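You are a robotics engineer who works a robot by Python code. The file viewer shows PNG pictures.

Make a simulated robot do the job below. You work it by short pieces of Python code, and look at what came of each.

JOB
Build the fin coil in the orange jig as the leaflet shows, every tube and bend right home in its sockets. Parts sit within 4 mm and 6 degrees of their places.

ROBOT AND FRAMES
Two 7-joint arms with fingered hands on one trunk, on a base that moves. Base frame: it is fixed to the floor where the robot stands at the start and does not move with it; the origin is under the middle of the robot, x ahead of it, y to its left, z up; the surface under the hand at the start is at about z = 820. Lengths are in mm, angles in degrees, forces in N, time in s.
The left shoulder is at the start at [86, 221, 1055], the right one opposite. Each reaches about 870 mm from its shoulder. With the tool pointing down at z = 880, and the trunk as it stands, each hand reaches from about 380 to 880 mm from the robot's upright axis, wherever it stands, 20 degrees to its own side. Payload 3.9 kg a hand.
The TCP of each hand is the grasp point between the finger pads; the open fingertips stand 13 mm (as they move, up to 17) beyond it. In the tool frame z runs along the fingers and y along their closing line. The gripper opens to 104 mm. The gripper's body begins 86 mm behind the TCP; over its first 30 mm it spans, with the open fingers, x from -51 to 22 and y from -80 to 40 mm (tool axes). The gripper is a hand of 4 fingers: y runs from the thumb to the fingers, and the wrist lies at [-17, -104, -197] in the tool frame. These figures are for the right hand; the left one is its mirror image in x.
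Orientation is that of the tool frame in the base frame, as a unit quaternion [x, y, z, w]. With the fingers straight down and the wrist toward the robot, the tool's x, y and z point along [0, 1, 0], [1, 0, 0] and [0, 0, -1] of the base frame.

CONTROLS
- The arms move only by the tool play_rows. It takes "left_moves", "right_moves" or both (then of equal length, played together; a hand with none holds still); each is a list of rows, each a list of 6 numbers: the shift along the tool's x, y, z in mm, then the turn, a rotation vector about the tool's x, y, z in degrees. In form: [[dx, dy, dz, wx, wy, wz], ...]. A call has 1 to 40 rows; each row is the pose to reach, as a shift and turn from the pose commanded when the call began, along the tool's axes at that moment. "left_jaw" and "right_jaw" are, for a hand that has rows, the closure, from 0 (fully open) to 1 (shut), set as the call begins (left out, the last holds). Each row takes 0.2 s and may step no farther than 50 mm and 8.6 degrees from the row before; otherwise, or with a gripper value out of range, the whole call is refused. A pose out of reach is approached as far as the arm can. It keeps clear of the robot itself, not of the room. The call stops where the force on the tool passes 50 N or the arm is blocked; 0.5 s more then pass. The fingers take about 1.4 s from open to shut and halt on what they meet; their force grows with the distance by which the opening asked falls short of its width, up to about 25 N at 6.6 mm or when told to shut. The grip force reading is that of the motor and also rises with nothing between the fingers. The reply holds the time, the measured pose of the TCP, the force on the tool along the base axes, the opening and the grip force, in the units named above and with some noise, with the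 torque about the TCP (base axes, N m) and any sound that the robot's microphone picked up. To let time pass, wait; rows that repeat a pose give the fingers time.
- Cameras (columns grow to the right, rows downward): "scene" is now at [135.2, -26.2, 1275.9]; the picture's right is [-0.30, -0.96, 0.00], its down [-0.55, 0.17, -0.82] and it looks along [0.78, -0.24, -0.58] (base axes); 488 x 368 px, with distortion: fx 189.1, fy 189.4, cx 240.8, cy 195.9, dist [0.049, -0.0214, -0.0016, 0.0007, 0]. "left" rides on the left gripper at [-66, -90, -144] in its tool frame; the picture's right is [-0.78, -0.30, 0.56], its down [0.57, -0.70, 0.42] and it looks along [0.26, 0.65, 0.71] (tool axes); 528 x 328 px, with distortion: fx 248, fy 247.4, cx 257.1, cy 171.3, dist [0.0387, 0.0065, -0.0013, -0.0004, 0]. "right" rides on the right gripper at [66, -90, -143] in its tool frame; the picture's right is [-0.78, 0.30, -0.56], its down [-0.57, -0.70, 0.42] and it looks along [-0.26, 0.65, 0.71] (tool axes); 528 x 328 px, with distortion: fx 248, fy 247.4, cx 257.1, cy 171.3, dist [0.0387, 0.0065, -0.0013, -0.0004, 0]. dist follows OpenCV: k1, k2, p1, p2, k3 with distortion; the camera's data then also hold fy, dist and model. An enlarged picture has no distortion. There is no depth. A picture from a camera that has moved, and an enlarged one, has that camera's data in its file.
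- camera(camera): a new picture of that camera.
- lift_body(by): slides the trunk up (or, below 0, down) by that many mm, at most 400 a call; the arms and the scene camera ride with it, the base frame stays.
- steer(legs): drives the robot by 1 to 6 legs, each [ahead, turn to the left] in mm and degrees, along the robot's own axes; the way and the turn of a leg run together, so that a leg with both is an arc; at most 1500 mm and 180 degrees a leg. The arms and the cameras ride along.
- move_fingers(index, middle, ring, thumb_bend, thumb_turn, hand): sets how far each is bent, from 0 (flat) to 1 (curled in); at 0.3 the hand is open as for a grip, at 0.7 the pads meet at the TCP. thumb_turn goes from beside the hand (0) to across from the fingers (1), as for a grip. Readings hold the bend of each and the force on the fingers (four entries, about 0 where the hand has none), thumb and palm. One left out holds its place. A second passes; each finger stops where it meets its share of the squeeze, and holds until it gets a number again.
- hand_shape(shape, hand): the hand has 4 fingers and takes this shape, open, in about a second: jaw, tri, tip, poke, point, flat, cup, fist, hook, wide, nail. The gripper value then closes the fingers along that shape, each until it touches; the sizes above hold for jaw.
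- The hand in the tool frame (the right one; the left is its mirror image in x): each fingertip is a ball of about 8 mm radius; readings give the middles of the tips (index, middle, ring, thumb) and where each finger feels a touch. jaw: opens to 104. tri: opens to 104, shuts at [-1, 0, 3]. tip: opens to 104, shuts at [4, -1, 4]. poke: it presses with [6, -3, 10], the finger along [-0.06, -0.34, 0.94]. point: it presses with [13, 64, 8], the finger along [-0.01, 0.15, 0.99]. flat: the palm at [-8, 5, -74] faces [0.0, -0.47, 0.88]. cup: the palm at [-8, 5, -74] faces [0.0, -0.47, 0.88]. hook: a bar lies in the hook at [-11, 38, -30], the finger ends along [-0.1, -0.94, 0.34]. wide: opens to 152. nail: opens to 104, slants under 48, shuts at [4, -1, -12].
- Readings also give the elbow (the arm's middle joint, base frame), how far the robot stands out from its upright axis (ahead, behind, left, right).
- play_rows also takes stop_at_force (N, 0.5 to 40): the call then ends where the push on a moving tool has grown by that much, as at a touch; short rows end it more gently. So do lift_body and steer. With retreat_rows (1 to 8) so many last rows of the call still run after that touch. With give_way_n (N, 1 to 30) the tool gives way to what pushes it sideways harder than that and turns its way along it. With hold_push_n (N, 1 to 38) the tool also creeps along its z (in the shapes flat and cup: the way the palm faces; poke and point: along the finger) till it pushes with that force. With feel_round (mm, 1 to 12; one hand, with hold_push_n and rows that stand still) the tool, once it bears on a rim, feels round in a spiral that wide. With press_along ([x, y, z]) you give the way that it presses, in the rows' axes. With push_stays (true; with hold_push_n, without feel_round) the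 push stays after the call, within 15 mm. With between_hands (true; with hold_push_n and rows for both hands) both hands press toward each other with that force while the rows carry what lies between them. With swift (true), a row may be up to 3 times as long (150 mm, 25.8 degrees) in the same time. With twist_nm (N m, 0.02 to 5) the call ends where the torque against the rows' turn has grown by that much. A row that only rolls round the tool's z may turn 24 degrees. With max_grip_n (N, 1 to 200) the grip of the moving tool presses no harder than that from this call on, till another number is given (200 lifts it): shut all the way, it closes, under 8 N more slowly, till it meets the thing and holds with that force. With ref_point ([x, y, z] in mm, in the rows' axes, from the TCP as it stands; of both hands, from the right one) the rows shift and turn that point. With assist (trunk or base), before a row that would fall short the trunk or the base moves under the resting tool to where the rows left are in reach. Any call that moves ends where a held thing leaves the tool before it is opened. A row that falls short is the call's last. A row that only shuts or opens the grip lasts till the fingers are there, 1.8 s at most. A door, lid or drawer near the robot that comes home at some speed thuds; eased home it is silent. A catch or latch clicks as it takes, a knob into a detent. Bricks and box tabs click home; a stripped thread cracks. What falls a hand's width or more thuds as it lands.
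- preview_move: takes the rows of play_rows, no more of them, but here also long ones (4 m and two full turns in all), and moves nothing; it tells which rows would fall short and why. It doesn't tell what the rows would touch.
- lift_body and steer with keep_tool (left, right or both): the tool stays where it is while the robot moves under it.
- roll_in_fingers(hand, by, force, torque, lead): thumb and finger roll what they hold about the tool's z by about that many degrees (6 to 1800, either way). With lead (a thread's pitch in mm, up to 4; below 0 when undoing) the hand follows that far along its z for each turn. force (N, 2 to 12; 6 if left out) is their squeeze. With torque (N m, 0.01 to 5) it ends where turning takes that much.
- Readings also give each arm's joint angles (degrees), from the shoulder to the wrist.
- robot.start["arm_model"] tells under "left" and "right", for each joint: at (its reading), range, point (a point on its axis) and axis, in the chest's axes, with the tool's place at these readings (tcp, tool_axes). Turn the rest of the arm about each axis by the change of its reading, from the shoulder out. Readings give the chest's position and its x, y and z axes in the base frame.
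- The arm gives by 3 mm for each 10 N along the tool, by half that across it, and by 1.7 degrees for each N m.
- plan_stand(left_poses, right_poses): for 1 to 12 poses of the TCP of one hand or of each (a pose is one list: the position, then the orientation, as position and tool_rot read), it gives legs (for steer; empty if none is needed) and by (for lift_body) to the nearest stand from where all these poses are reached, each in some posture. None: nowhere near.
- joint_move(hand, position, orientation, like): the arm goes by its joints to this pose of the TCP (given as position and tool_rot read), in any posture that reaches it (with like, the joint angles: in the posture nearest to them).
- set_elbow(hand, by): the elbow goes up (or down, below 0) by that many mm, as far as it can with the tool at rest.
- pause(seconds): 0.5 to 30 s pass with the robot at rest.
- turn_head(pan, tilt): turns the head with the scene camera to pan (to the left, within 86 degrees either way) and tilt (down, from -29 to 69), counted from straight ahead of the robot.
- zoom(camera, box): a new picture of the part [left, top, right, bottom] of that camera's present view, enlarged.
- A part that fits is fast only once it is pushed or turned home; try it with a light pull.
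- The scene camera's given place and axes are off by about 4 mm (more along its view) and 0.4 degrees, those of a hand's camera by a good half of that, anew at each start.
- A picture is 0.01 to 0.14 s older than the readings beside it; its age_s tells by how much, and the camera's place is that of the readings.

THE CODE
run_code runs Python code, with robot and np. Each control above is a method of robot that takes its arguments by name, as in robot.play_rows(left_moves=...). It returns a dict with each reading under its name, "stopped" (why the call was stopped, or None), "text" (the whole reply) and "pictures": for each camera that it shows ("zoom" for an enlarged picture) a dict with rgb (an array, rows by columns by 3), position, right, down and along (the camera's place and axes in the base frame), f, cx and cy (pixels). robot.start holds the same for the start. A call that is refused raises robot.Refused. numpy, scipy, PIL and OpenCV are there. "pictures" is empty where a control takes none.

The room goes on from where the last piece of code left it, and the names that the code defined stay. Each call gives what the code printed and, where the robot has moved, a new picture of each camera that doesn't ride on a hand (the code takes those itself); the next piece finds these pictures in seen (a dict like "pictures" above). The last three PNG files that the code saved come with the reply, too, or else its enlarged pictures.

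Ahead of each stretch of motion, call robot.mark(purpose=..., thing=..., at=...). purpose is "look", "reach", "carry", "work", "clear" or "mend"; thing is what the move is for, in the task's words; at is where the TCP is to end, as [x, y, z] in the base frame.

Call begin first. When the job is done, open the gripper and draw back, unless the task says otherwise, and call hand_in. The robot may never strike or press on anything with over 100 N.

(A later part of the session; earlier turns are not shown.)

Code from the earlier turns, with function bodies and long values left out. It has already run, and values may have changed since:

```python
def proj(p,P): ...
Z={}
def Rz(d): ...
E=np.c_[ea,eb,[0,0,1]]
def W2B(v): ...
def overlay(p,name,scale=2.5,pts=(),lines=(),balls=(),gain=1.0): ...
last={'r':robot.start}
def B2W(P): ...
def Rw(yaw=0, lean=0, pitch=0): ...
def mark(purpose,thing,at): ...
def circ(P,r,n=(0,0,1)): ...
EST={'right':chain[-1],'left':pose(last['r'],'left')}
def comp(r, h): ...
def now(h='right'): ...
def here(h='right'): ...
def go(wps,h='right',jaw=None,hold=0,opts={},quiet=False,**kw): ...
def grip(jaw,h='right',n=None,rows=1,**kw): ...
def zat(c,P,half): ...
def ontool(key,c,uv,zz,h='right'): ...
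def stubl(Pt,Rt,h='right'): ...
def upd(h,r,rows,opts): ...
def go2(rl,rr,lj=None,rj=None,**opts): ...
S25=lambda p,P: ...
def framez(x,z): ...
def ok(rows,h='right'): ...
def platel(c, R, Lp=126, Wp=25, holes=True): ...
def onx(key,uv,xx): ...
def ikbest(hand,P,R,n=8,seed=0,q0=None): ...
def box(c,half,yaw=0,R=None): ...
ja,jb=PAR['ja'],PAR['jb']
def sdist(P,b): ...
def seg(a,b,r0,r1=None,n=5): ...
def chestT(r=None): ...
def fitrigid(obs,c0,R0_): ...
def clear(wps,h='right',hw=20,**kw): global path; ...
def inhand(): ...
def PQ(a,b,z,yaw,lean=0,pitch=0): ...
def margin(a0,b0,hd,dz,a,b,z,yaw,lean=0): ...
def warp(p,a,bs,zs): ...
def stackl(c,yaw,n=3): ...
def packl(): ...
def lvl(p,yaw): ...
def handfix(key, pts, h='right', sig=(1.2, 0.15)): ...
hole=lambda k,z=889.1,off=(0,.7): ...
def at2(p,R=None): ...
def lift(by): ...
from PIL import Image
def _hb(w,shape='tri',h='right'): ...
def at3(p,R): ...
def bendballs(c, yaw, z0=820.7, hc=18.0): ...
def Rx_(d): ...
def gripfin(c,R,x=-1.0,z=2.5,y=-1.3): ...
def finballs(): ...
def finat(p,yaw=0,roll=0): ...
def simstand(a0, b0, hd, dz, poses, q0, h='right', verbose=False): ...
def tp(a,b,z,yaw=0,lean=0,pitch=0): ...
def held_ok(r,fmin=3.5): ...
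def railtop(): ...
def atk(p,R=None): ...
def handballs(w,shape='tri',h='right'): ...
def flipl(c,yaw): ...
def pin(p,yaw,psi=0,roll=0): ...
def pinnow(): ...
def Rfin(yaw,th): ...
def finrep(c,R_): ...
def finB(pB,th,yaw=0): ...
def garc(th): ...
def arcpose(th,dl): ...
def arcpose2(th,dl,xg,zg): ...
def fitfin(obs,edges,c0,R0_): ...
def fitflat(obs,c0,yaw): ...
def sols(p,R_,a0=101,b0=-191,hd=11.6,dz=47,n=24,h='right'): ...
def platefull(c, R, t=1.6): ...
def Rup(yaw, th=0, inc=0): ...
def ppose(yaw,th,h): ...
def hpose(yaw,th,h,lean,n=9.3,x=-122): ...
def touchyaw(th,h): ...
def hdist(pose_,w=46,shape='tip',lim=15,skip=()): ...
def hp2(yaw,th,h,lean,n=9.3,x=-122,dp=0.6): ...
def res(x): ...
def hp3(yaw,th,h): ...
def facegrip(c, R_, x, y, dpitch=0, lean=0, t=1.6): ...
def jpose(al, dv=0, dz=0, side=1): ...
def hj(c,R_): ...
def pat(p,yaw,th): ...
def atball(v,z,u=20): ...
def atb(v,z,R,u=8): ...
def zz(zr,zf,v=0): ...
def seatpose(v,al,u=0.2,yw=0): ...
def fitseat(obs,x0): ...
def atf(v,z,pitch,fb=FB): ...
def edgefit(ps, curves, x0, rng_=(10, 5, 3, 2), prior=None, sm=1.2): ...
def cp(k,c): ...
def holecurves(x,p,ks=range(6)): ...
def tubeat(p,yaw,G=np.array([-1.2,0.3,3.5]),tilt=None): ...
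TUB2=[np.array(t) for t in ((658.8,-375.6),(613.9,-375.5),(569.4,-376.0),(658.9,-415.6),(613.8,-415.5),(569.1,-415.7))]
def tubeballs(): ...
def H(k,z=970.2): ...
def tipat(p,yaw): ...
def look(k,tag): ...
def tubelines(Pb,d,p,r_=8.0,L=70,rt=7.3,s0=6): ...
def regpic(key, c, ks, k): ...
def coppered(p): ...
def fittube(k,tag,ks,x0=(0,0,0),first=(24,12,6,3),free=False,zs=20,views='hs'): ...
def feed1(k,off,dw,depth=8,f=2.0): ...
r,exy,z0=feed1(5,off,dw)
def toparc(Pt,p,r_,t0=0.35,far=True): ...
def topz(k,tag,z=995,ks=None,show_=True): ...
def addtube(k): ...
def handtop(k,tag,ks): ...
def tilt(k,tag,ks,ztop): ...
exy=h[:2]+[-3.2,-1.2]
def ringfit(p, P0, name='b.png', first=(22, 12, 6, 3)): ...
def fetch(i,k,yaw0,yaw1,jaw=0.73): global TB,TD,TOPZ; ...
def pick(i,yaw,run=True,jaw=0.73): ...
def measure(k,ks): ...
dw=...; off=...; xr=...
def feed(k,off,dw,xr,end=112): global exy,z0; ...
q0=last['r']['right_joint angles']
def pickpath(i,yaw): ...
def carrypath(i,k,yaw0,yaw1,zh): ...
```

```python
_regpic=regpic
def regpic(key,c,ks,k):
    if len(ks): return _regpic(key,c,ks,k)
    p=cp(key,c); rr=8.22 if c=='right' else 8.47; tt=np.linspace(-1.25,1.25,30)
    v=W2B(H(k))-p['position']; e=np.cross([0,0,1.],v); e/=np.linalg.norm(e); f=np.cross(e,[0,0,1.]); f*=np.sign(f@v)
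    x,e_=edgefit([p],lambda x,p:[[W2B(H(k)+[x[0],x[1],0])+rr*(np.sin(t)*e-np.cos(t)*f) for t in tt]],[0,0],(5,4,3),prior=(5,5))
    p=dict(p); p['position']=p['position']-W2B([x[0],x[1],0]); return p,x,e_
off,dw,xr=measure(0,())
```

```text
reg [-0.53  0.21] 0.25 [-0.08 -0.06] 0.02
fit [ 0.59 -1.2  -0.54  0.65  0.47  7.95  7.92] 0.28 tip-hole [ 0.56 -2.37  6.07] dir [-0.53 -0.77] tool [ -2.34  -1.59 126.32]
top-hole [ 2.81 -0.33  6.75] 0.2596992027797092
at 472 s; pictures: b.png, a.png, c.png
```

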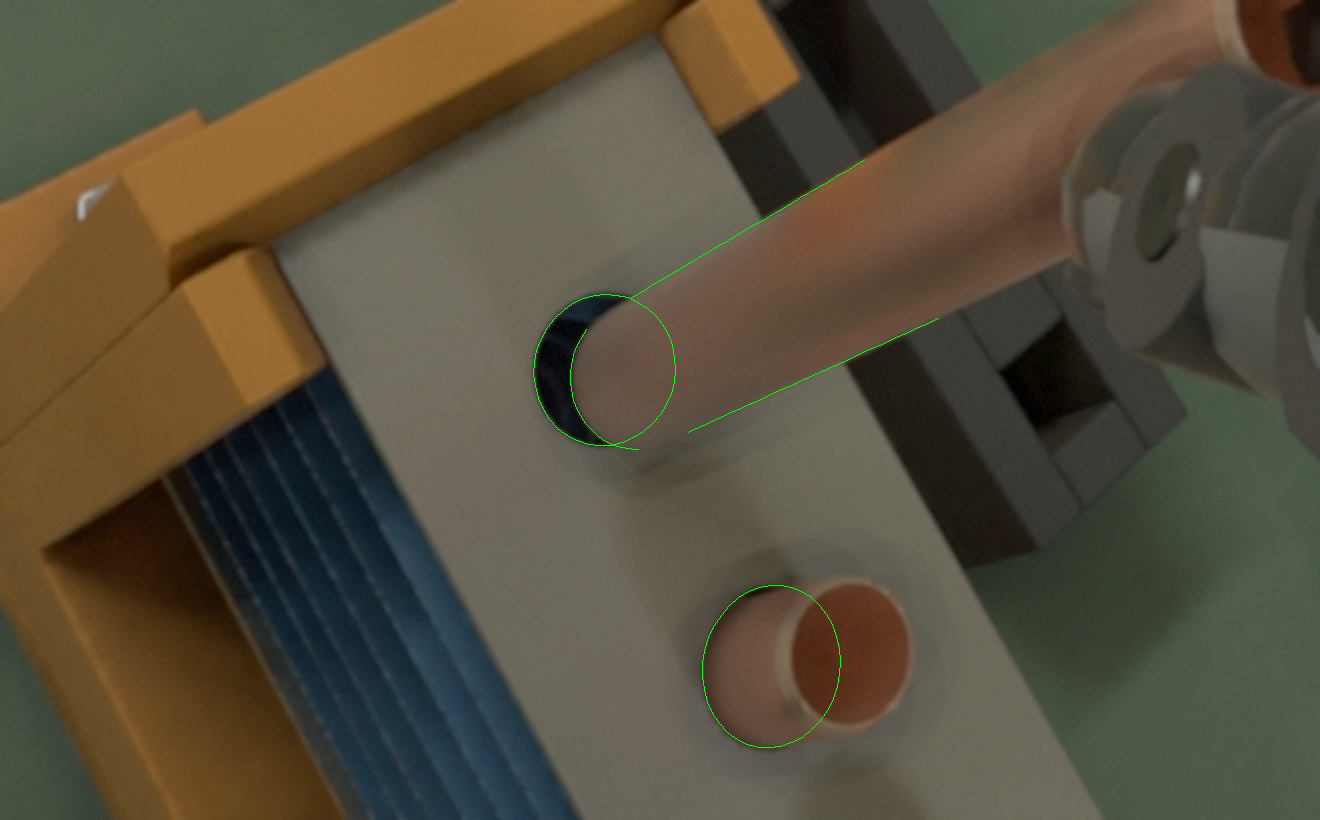

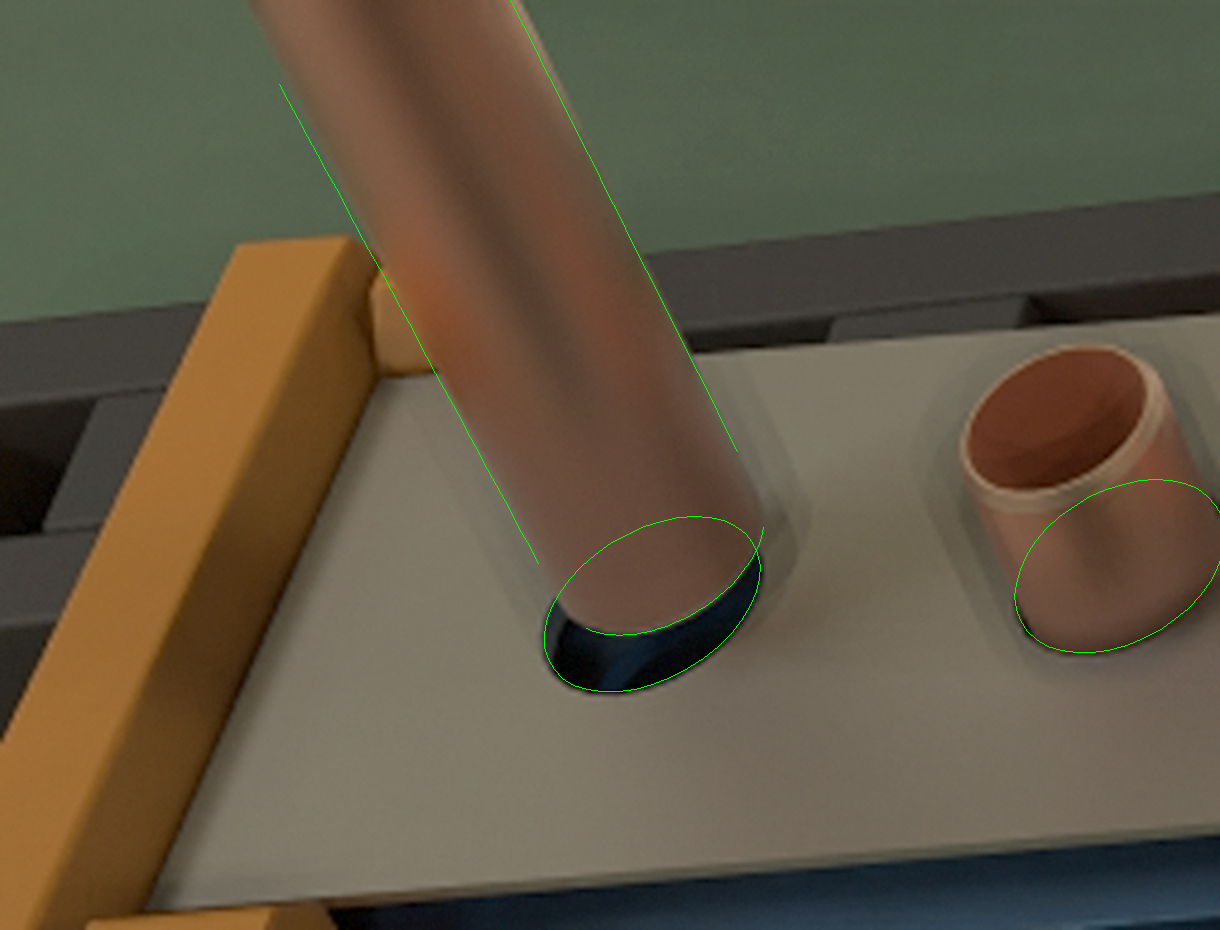

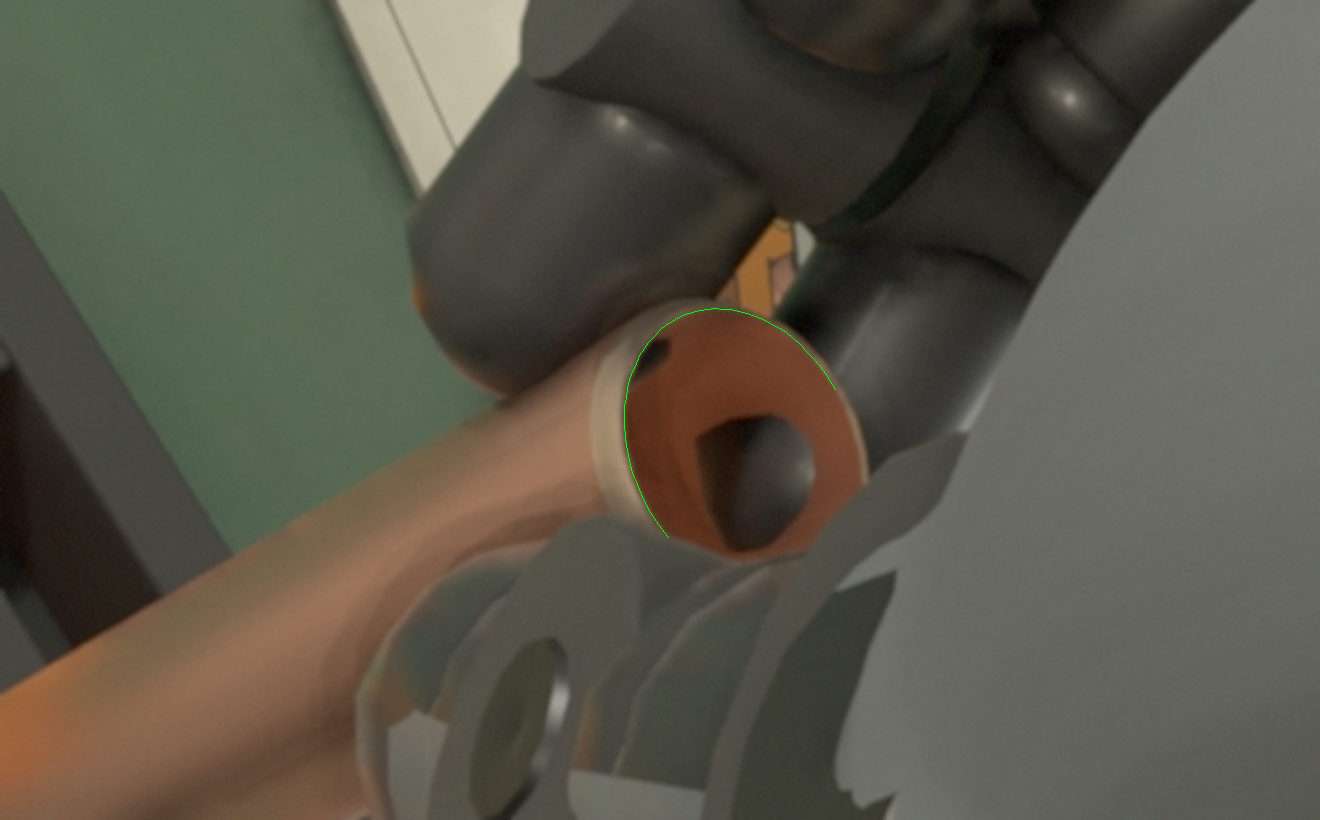

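```python
print(feed(0,off,dw,xr,end=112.5))
Z['ht0']=zat('right',W2B(H(0,982)+[0,-14,0]),95); p=cp('ht0','right')
overlay(p,'b.png',2.5,gain=1.4,lines=[circ(W2B(H(j,990.8)),6.9) for j in range(6)]+[circ(W2B(H(j)),8.3) for j in range(6)])
```

```text
t 473.9 stop None | est [ 567.72   56.88 1089.29] meas [ 567.79   56.82 1089.4 ] rot [  0.1    0.05 -30.22] | F [ 0.52  0.36 -0.6 ] T [-0.06 -0.01  0.04] | w 7.9 ff [8.9, 8.1, 0.1, 0.0, 13.5, 0.0]
   tips [[7.9, 11.7, 3.6], [-11.2, 8.8, 2.9], [-29.5, -4.4, -64.4], [0.1, -13.6, 2.0]] touch [[3.7, 7.5, 4.0], [-6.5, 5.4, 4.2], None, [-0.6, -6.5, 1.7]] q [84.6, 26.8, -64.8, 108.6, 54.1, -89.6, 76.7] elbow [ 522.   -349.35 1204.9 ] chest z 1196.3
   >> stops so far: 1
depth 7.2 exy [566.57  55.14] [565.47  54.76]
t 478.8 stop None | est [565.76  55.13 985.32] meas [565.93  54.95 985.8 ] rot [ -0.02   0.11 -30.27] | F [0.62 0.38 3.6 ] T [ 0.01 -0.07 -0.03] | w 8.0 ff [9.4, 10.3, 0.0, 0.0, 14.4, 0.1]
   tips [[7.9, 11.7, 3.6], [-11.2, 8.8, 2.9], [-30.5, -4.0, -64.0], [0.1, -13.6, 2.0]] touch [[3.4, 7.3, 4.9], [-7.2, 5.7, 6.1], None, [0.2, -7.6, 2.2]] q [77.1, 26.2, -74.8, 109.2, 43.1, -82.3, 81.2] elbow [ 519.04 -362.44 1154.7 ] chest z 1190.3
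   >> stops so far: 1
depth 111.2
True
at 479 s; pictures: scene, b.png
```

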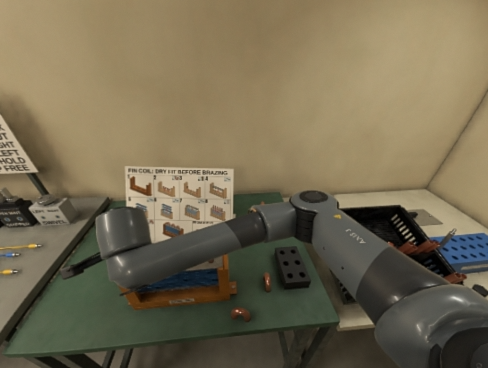

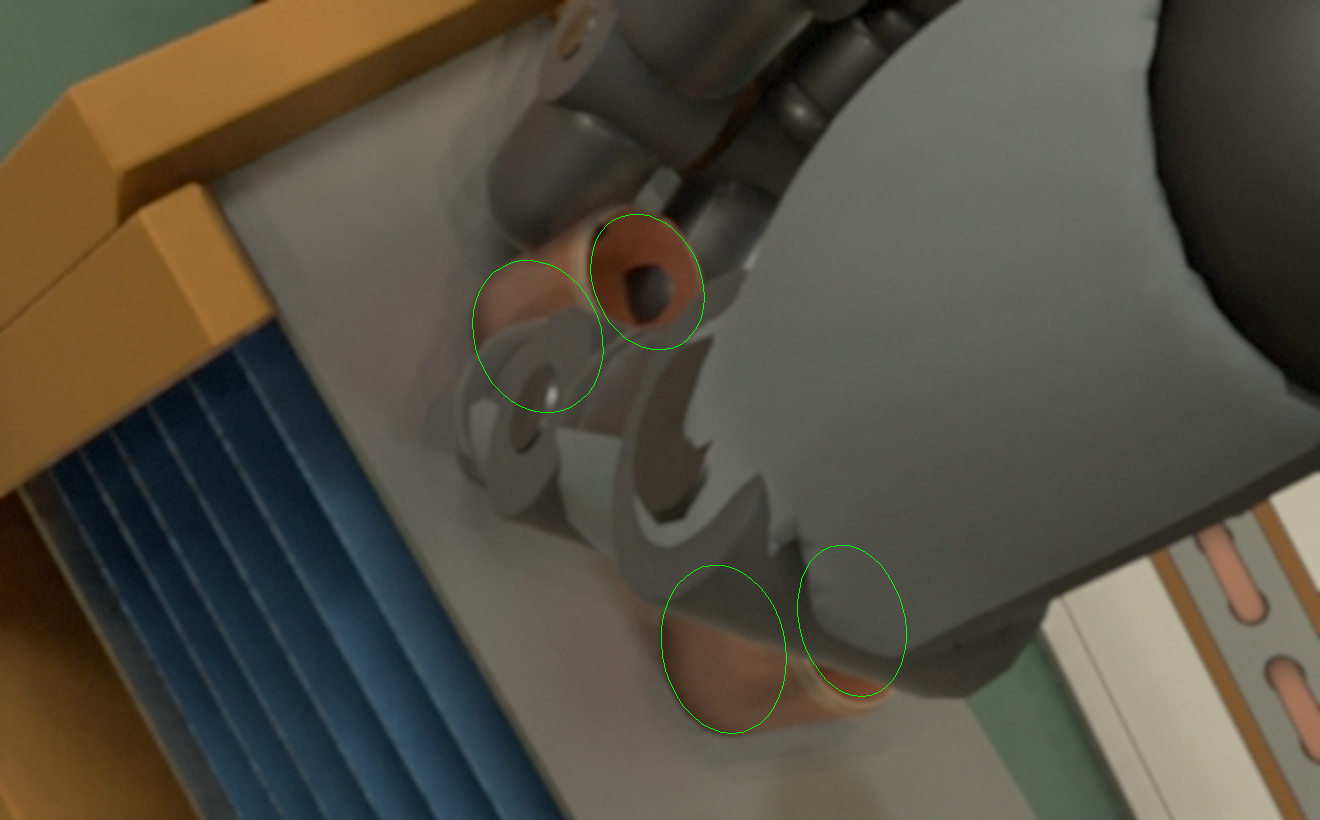

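```python
addtube(0)
BD={1:((480,-210),70),2:((570,-304),3),3:((953,-362.5),-18.5)}
for i,nm in ((1,'a.png'),(2,'b.png'),(3,'c.png')):
    c,y=BD[i]; Z['bd%d'%i]=zat('scene',W2B([c[0],c[1],842]),18 if i<3 else 14); p=cp('bd%d'%i,'scene'); B,L=bendballs(c,y)
    overlay(p,nm,2.0,gain=1.4,lines=L,balls=B)
print([k for k in Z.keys()])
```

```text
['jigL', 'jigR', 'fins', 'fin2', 'crate', 'left', 'leaf', 'hold', 'rack', 'hand', 'rc', 'r1', 'r2', 'r3', 'r4', 'r5', 's_t0', 'r_t0', 's1', 'r6', 's2', 'r7', 'r8', 's3', 'r9', 's4', 'l1', 'l2', 's5', 'r10', 'r11', 's6', 'r12', 'r13', 's7', 's8', 'r14', 's9', 'r15', 's10', 'r16', 'r17', 'r18', 's11', 'r19', 's12', 's13', 's14', 'r20', 'r21', 's15', 's16', 's17', 'r22', 's18', 'r23', 's19', 'r24', 's20', 'r25', 's21', 'r26', 's22', 's23', 'r27', 'r28', 's2c', 'd1', 'd2', 'd3', 'd4', 'd5', 'd6', 'd7', 'd8', 'd9', 'd10', 'd11', 'd12', 'd13', 'd14', 'd15', 'd16', 'd17', 'd18', 'd19', 'd20', 'd21', 'd22', 'd23', 'd24', 'd25', 'd26', 'd27', 'd28', 'd29', 'd30', 'd31', 'd32', 'd33', 'd34', 'd35', 'd36', 'd37', 'd38', 'd39', 'd40', 'd41', 'd42', 'd43', 'e1', 'e2', 'e3', 'e4', 'e5', 'e6', 'e7', 'e8', 'e9', 'e10', 'e11', 'e12', 'e13', 'e14', 'e15', 'e16', 'e17', 'e18', 'e19', 'e20', 'e21', 'e22', 'e23', 'e24', 'e25', 'e26', 'f1', 'f2', 'f3', 'f4', 'g1', 'g2', 'g3', 'g4', 'g5', 'g6', 'g7', 'g8', 'h1', 'h2', 'i1', 'i2', 'i3', 'i4', 'j1', 'j2', 'j3', 'j4', 'j5', 'j6', 'j7', 'j8', 'k1', 'k2', 'k3', 'k4', 'k5', 'k6', 'k7', 'l3', 'l4', 'l5', 'l6', 'm1', 'm2', 'm3', 'm4', 'm5', 'm6', 'm7', 'm8', 'm9', 'm10', 'n1', 'n2', 'n3', 'n4', 'n5', 'n6', 'n7', 'n8', 'n9', 'n10', 'n11', 'n12', 'o1', 'o2', 'o3', 'o4', 'o5', 'o6', 'o7', 'o8', 'o9', 'p1', 'q1h', 'q1s', 'q2h', 'q2s', 'q3h', 'q3s', 'q4s', 'q5s', 'q6s', 't4h', 't4s', 'u4', 'u4h', 't3h', 't3s', 'u3',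 'ht3', 't2h', 't2s', 'u2', 'ht2', 'tl2h', 'tl2s', 't1h', 't1s', 't1r', 'ht1', 't0h', 't0s', 't0r', 'ht0', 'bd1', 'bd2', 'bd3']
at 479 s; pictures: a.png, b.png, c.png
```

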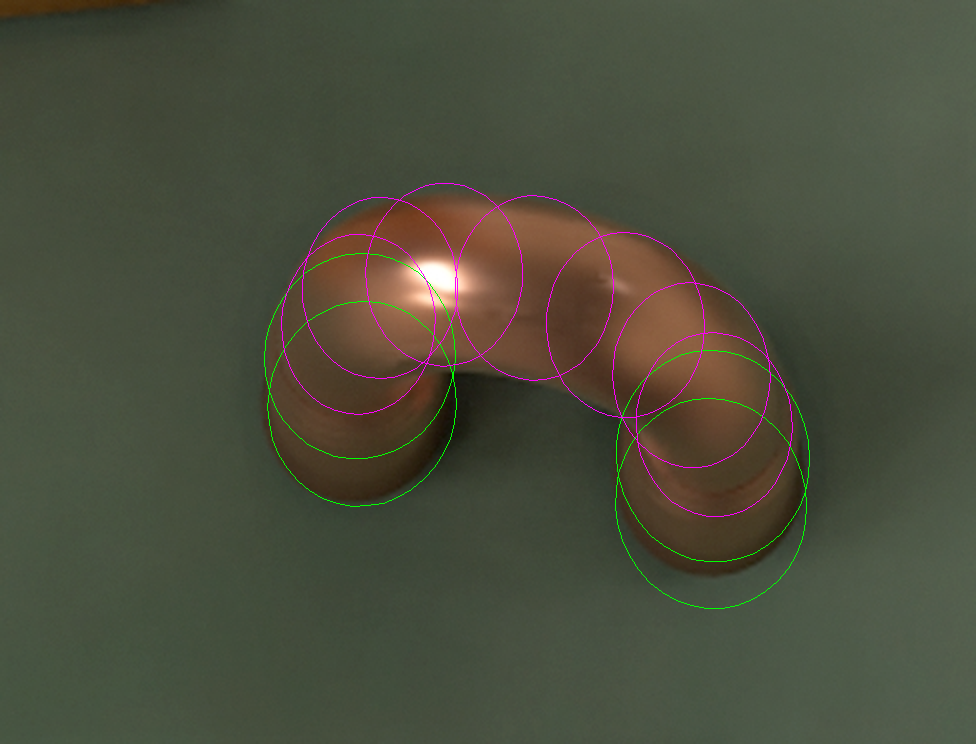

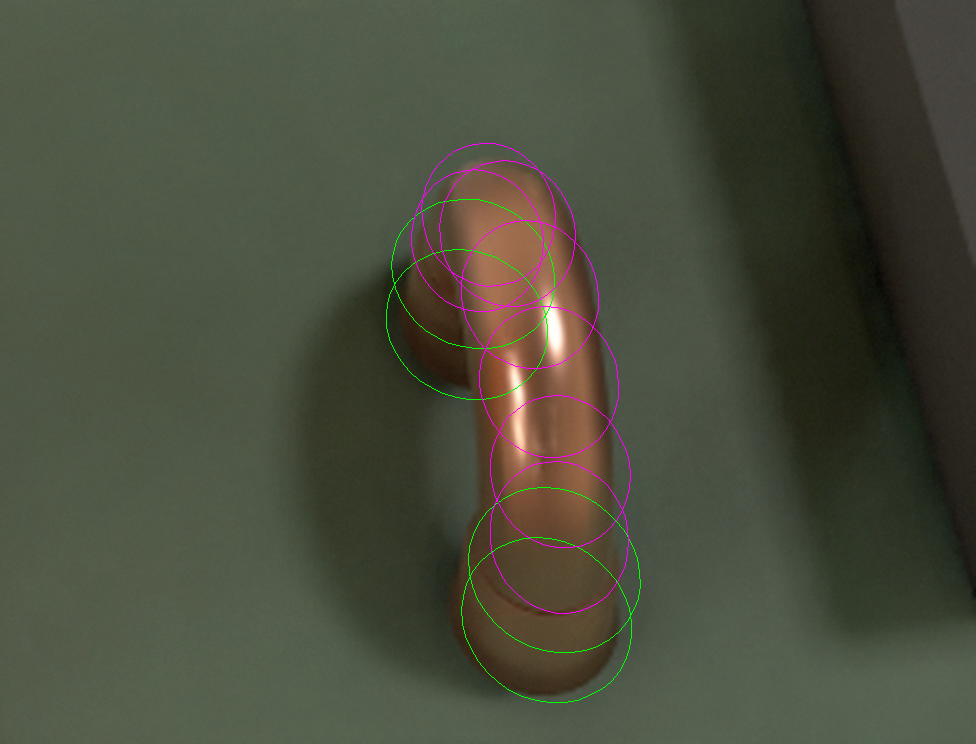

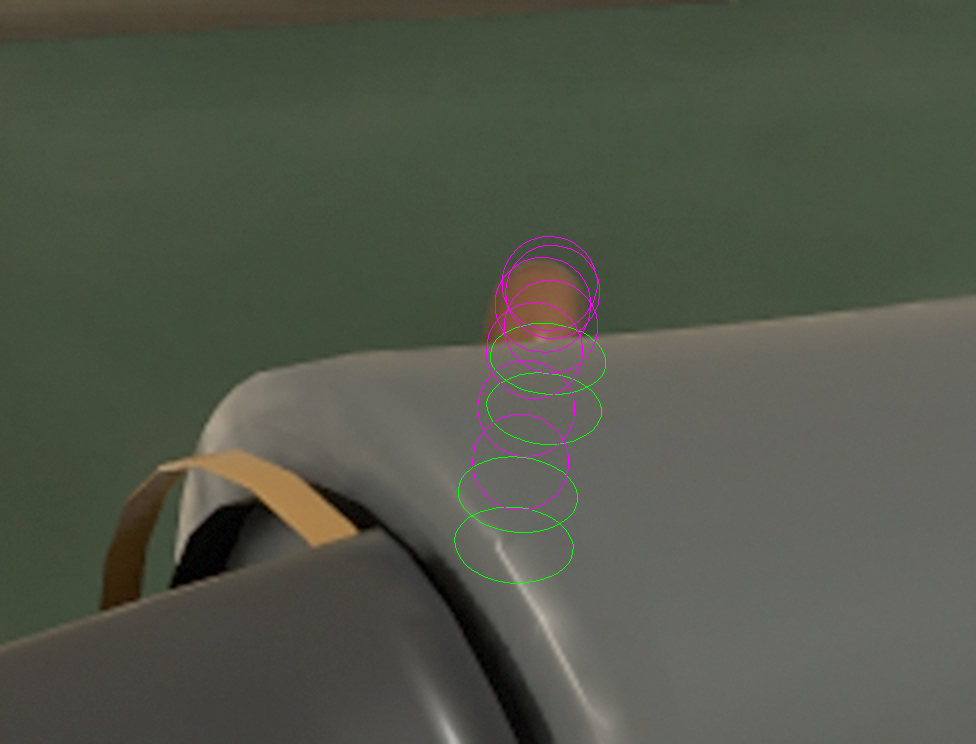

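```python
im=Image.fromarray(Z['leaf']['rgb']); print(im.size); im.resize((im.width*3,im.height*3),Image.LANCZOS).save('a.png')
z=zat('right',W2B([905,-130,900]),120); im=Image.fromarray(z['rgb']); im.resize((im.width*2,im.height*2),Image.LANCZOS).save('b.png')
import glob; print(sorted(glob.glob('*.png'))[:80])
```

```text
(488, 372)
['L.png', 'R.png', 'a.png', 'b.png', 'c.png', 't.png']
at 479 s; pictures: a.png, b.png
```

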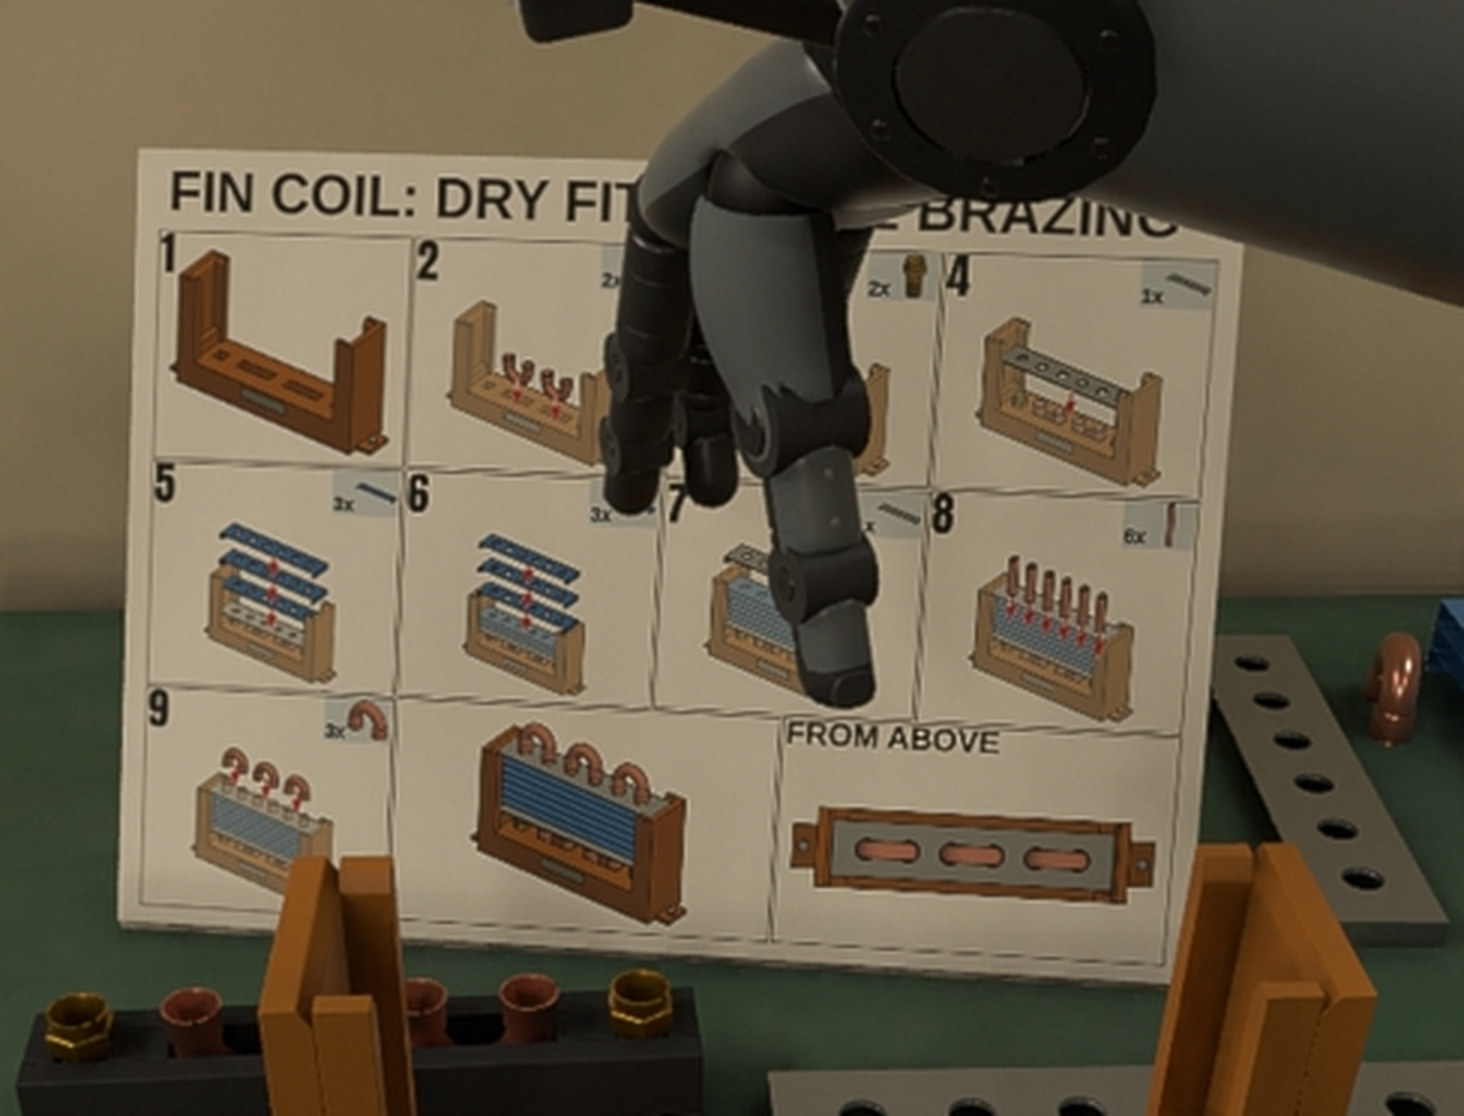

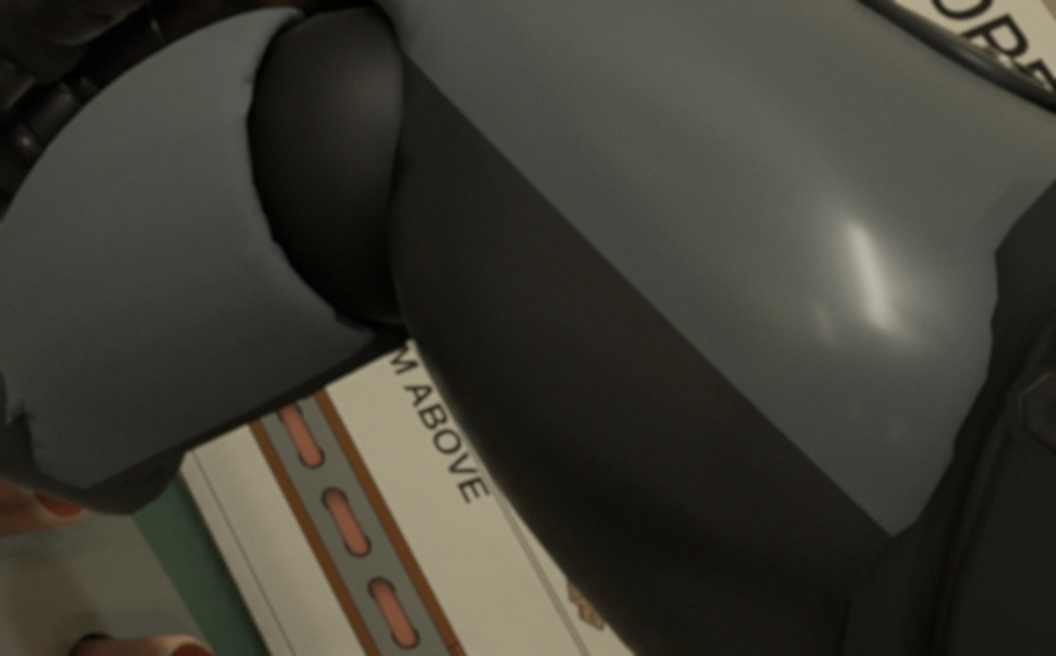

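```python
import cv2
from scipy.optimize import least_squares
from scipy.ndimage import gaussian_filter, map_coordinates
SH=dict(r=7.9,rs=9.5,hs=12.0,hc=17.0)
def bsdf(Q,s):
    x,y,z=Q[...,0],Q[...,1],Q[...,2]; ax=np.abs(x)
    rho=np.hypot(ax-19,y)
    dz=np.maximum(-z,z-s['hs']); dr=rho-s['rs']
    sock=np.minimum(np.maximum(dr,dz),0)+np.hypot(np.maximum(dr,0),np.maximum(dz,0))
    zz=z-s['hc']
    tor=np.hypot(np.hypot(x,np.maximum(zz,0))-19,y)-s['r']
    tor=np.maximum(tor,s['hs']-1-z)
    return np.minimum(sock,tor)
def rays(p,uv):
    d=np.array(p['along'])[None]+((uv[:,0]-p['cx'])/p['f'])[:,None]*np.array(p['right'])[None]+((uv[:,1]-p['cy'])/p['f'])[:,None]*np.array(p['down'])[None]
    return d/np.linalg.norm(d,axis=1)[:,None]
def raymin(p,D,C,Rb,s):
    t0=((C+Rb[:,2]*20-p['position'])[None]*D).sum(1); t=t0[:,None]+np.linspace(-36,36,145)[None]
    Q=(p['position'][None,None]+D[:,None]*t[...,None]-C)@Rb
    v=bsdf(Q,s); return -0.04*np.log(np.exp(-np.clip(v-v.min(1,keepdims=True),0,2)/0.04).mean(1)*1.0+1e-12)*0+v.min(1)
def cuness(p):
    F=np.stack([gaussian_filter(p['rgb'][...,k].astype(float),1.2) for k in range(3)],-1); return (F[...,0]-F[...,1])/(F[...,0]+F[...,1]+10)
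def cupts(p,th,P,step=3):
    m=(cuness(p)>th).astype(np.uint8); m=cv2.morphologyEx(m,cv2.MORPH_CLOSE,np.ones((3,3),np.uint8))
    cs,_=cv2.findContours(m,cv2.RETR_EXTERNAL,cv2.CHAIN_APPROX_NONE); q=proj(p,P)[0]
    c=max(cs,key=lambda c:cv2.pointPolygonTest(c,(float(q[0]),float(q[1])),True)+0.02*np.sqrt(cv2.contourArea(c))); return c[::step,0,:].astype(float)
def bpose(a,b,yaw,z=820.7): return W2B([a,b,z]),E@Rz(yaw)
def boverlay(p,C,Rb,name,uv=None,s=None,scale=2.0,lines=()):
    s=s or SH; h_,w_=p['rgb'].shape[:2]; g=np.stack(np.meshgrid(np.arange(0,w_,2),np.arange(0,h_,2)),-1).reshape(-1,2).astype(float)
    D=rays(p,g); cc=C+Rb[:,2]*20-p['position']; near=np.linalg.norm(np.cross(D,cc),axis=1)<40; v=np.full(len(g),9.0); v[near]=raymin(p,D[near],C,Rb,s)
    v=v.reshape((h_+1)//2,(w_+1)//2); overlay(p,name,scale,gain=1.4,lines=lines); im=np.array(Image.open(name)); yy,xx=np.mgrid[:im.shape[0],:im.shape[1]]
    V=map_coordinates(v,[((yy+.5)/scale-.5)/2,((xx+.5)/scale-.5)/2],order=1,mode='nearest')<0
    cs,_=cv2.findContours(V.astype(np.uint8),cv2.RETR_LIST,cv2.CHAIN_APPROX_NONE); im=np.ascontiguousarray(im); cv2.drawContours(im,cs,-1,(0,255,255),1)
    if uv is not None:
        for u in uv: cv2.circle(im,(int((u[0]+.5)*scale),int((u[1]+.5)*scale)),1,(255,0,255),-1)
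    Image.fromarray(im).save(name)
PS={i:cp('bd%d'%i,'scene') for i in (1,2)}
for i in (1,2):
    c=cuness(PS[i]); print(np.percentile(c,[5,50,80,90,95,99]).round(3))
UV={i:cupts(PS[i],-0.015,W2B([*BD[i][0],855])) for i in (1,2)}; DD={i:rays(PS[i],UV[i]) for i in (1,2)}
def res(x):
    s=dict(r=x[6],rs=x[7],hs=x[8],hc=x[9])
    return np.concatenate([raymin(PS[i],DD[i],*bpose(*x[3*i-3:3*i]),s) for i in (1,2)]+[(x[6:]-[7.9,9.5,12,17])/[.3,.5,2,4]])
s_=least_squares(res,[481,-210,75,570,-304,0,7.9,9.5,12,17],loss='soft_l1',f_scale=0.2,diff_step=None,x_scale=1); x=s_.x; print(x.round(2),np.median(np.abs(s_.fun)))
s=dict(r=x[6],rs=x[7],hs=x[8],hc=x[9])
boverlay(PS[1],*bpose(*x[:3]),'a.png',UV[1],s); boverlay(PS[2],*bpose(*x[3:6]),'b.png',UV[2],s)
```

```text
[-0.09 -0.07 -0.05  0.19  0.24  0.29]
[-0.09 -0.07 -0.03  0.1   0.21  0.25]
[ 481.27 -209.55   73.87  570.18 -303.88   -1.76    8.      9.78   10.56   14.78] 0.125254559431482
at 479 s; pictures: a.png, b.png
```

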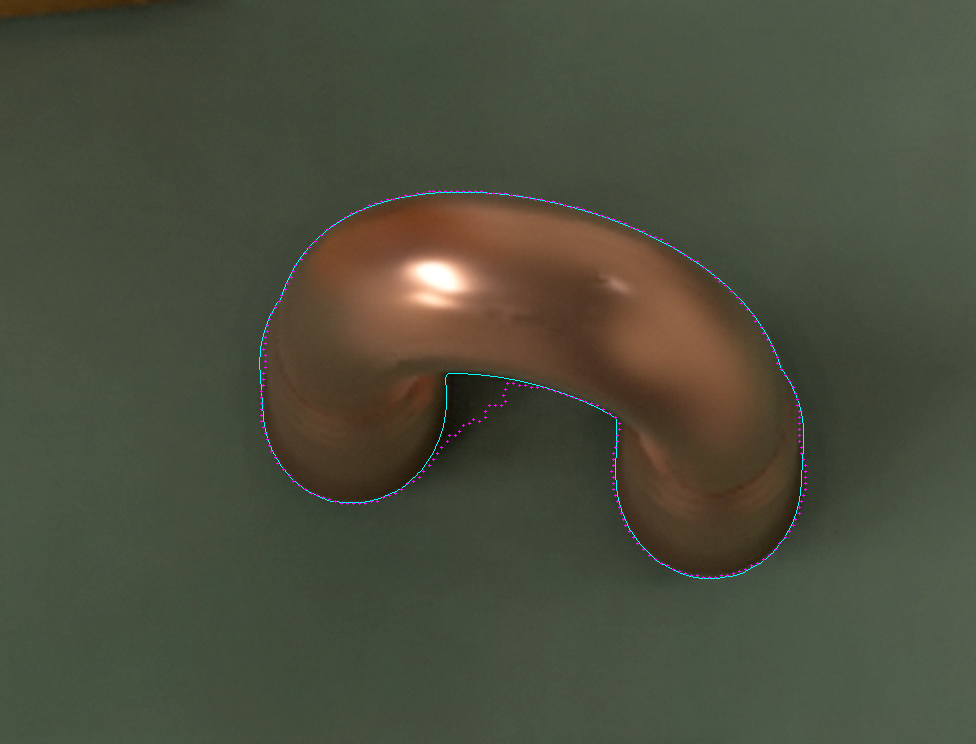

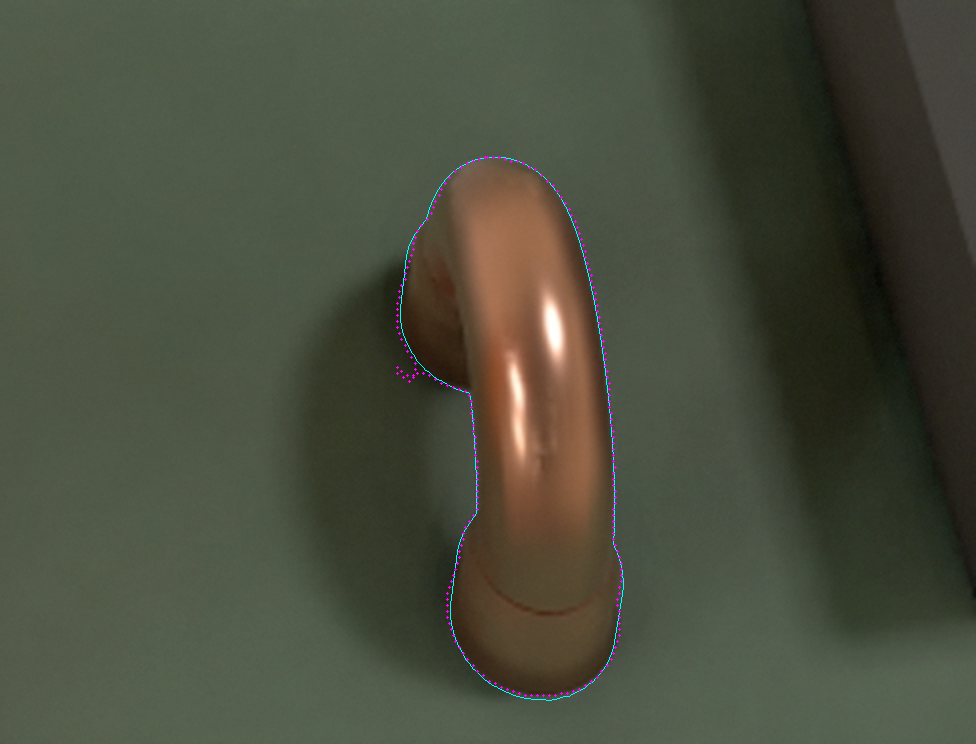

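```python
SH=dict(r=8.0,rs=9.7,hs=10.6,hc=14.8)
BD={1:np.array([481.3,-209.55,73.9]),2:np.array([570.2,-303.9,178.2]),3:np.array([952,-361.5,161.5])}
GB=np.array([-1.2,0.3,20.5])
def bendat(c,z,legyaw,lean=0):
    # tool pose that holds a bend whose rims are at height z, middle at c, leg line (tool +x) at legyaw
    R_=Rw(legyaw-90,lean); return (np.array([c[0],c[1],z+SH['hc']])-B2W(R_@GB),R_)
def toB3(lean=30):
    h=here(); R0_=EST['right'][1]; g=bendat(BD[3],820.7,BD[3][2],lean)
    return [(np.r_[h[:2],1026],R0_),tp(640,-165,1026,50,8),tp(735,-285,1010,65,18),tp(850,-355,955,71,27),(g[0]+[-10,0,42],g[1])],g
for ln in (28,32,36):
    w,g=toB3(ln); print(ln,g[0]); print(clear(w+[g],hw=24,v=240,w=40,lim=25,skip=('coil','in0','in1','in2','in3','wallL','rail11','rail-11','bend3'),blend=[14,50,50,40,10]))
    simstand(101,-191,11.6,145,w+[g],last['r']['right_joint angles'],verbose=True)
```

```text
28 [ 941.77 -358.39  853.04]
18 rows; near: {('rail1-1', 'thumb'): (21.9, 0), ('table', 'thumb'): (21.7, 17), ('table', 'index'): (16.7, 17)} | end q [ 61.  45. -61.  47.  99. -37. -70.]
True
[ 566.   55. 1026.] 0.0 33 [ 87.  30. -77. 111.  53. -79.  84.] [ 523. -362. 1215.]
[ 640. -165. 1026.] 0.0 12 [ 76.  74. -74. 132.  61. -58.  44.] [ 455. -572. 1239.]
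[ 735. -285. 1010.] 0.0 24 [ 72.  86. -75. 120.  76. -41.  -0.] [ 409. -614. 1250.]
[ 850. -355.  955.] 0.0 50 [ 67.  76. -76.  94.  89. -31. -34.] [ 441. -590. 1215.]
[ 932. -358.  895.] 0.0 57 [ 65.  54. -69.  59. 101. -35. -61.] [ 491. -512. 1158.]
[ 942. -358.  853.] 0.0 44 [ 62.  45. -63.  46. 102. -36. -71.] [ 498. -477. 1129.]
32 [ 940.64 -358.01  852.25]
18 rows; near: {('rail1-1', 'thumb'): (21.9, 0), ('table', 'index'): (15.5, 17), ('table', 'thumb'): (21.0, 17)} | end q [ 59.  49. -63.  54.  94. -31. -64.]
True
[ 566.   55. 1026.] 0.0 33 [ 87.  30. -77. 111.  53. -79.  84.] [ 523. -362. 1215.]
[ 640. -165. 1026.] 0.0 12 [ 76.  74. -74. 132.  61. -58.  44.] [ 455. -572. 1239.]
[ 735. -285. 1010.] 0.0 24 [ 72.  86. -75. 120.  76. -41.  -0.] [ 409. -614. 1250.]
[ 850. -355.  955.] 0.0 50 [ 67.  76. -76.  94.  89. -31. -34.] [ 441. -590. 1215.]
[ 931. -358.  894.] 0.0 63 [ 64.  57. -72.  65.  95. -29. -55.] [ 485. -525. 1160.]
[ 941. -358.  852.] 0.0 52 [ 61.  49. -67.  54.  97. -30. -65.] [ 491. -496. 1130.]
36 [ 939.56 -357.65  851.38]
18 rows; near: {('rail1-1', 'thumb'): (21.8, 0), ('table', 'index'): (14.3, 17), ('table', 'thumb'): (20.3, 17)} | end q [ 58.  51. -66.  60.  87. -25. -57.]
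True
[ 566.   55. 1026.] 0.0 33 [ 87.  30. -77. 111.  53. -79.  84.] [ 523. -362. 1215.]
[ 640. -165. 1026.] 0.0 12 [ 76.  74. -74. 132.  61. -58.  44.] [ 455. -572. 1239.]
[ 735. -285. 1010.] 0.0 24 [ 72.  86. -75. 120.  76. -41.  -0.] [ 409. -614. 1250.]
[ 850. -355.  955.] 0.0 50 [ 67.  76. -76.  94.  89. -31. -34.] [ 441. -590. 1215.]
[ 930. -358.  893.] 0.0 68 [ 64.  59. -76.  70.  87. -23. -48.] [ 480. -534. 1162.]
[ 940. -358.  851.] 0.0 58 [ 61.  52. -72.  60.  92. -23. -58.] [ 486. -510. 1132.]
at 479 s; pictures: scene
```

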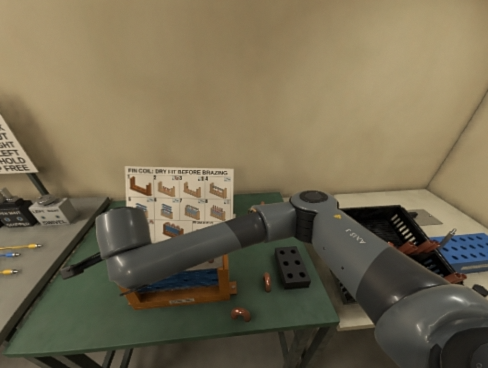

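```python
mark('clear','copper tube',here()+[0,0,40])
r=grip(0.76,rows=1)
LEAN=27; w,g=toB3(LEAN)
mark('reach','top bend',g[0])
r=go(w,v=240,w=40,blend=[14,50,50,40])
Z['b3h']=zat('right',W2B([*BD[3][:2],842]),55); Z['b3s']=zat('scene',W2B([*BD[3][:2],842]),14)
ph,ps=cp('b3h','right'),cp('b3s','scene')
boverlay(ph,*bpose(*BD[3]),'b.png'); boverlay(ps,*bpose(*BD[3]),'a.png')
```

```text
t 480.7 stop None | est [565.69  55.4  984.74] meas [565.97  55.17 985.6 ] rot [ -0.09   0.15 -30.3 ] | F [0.1  0.15 0.62] T [0.01 0.04 0.02] | w 26.3 ff [0.1, 0.1, 0.0, 0.1, 0.0, 0.0]
   tips [[8.8, 21.3, 4.8], [-10.5, 21.2, 4.0], [-30.0, -7.3, -55.0], [-0.1, -20.6, 2.2]] touch None q [77.1, 26.2, -74.8, 109.3, 43.1, -82.3, 81.2] elbow [ 519.04 -362.44 1154.7 ] chest z 1190.2
   >> stops so far: 1
!! off estimate [-1.18 -2.42  2.08] [ 0.01  0.09 -0.58]
t 484.8 stop None | est [ 931.36 -360.64  896.81] meas [ 930.88 -360.91  897.3 ] rot [-16.63 -23.44 -69.63] | F [ 0.84 -0.39  0.3 ] T [ 0.02 -0.01  0.  ] | w 26.3 ff [0.0, 0.0, 0.0, 0.0, 0.0, 0.0]
   tips [[8.8, 21.3, 4.8], [-10.5, 21.2, 4.0], [-29.7, -6.9, -54.5], [-0.1, -20.6, 2.2]] touch None q [62.1, 53.1, -61.9, 58.3, 95.9, -39.1, -60.0] elbow [ 489.25 -512.87 1146.3 ] chest z 1189.7
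   >> stops so far: 1
at 485 s; pictures: scene, b.png, a.png
```

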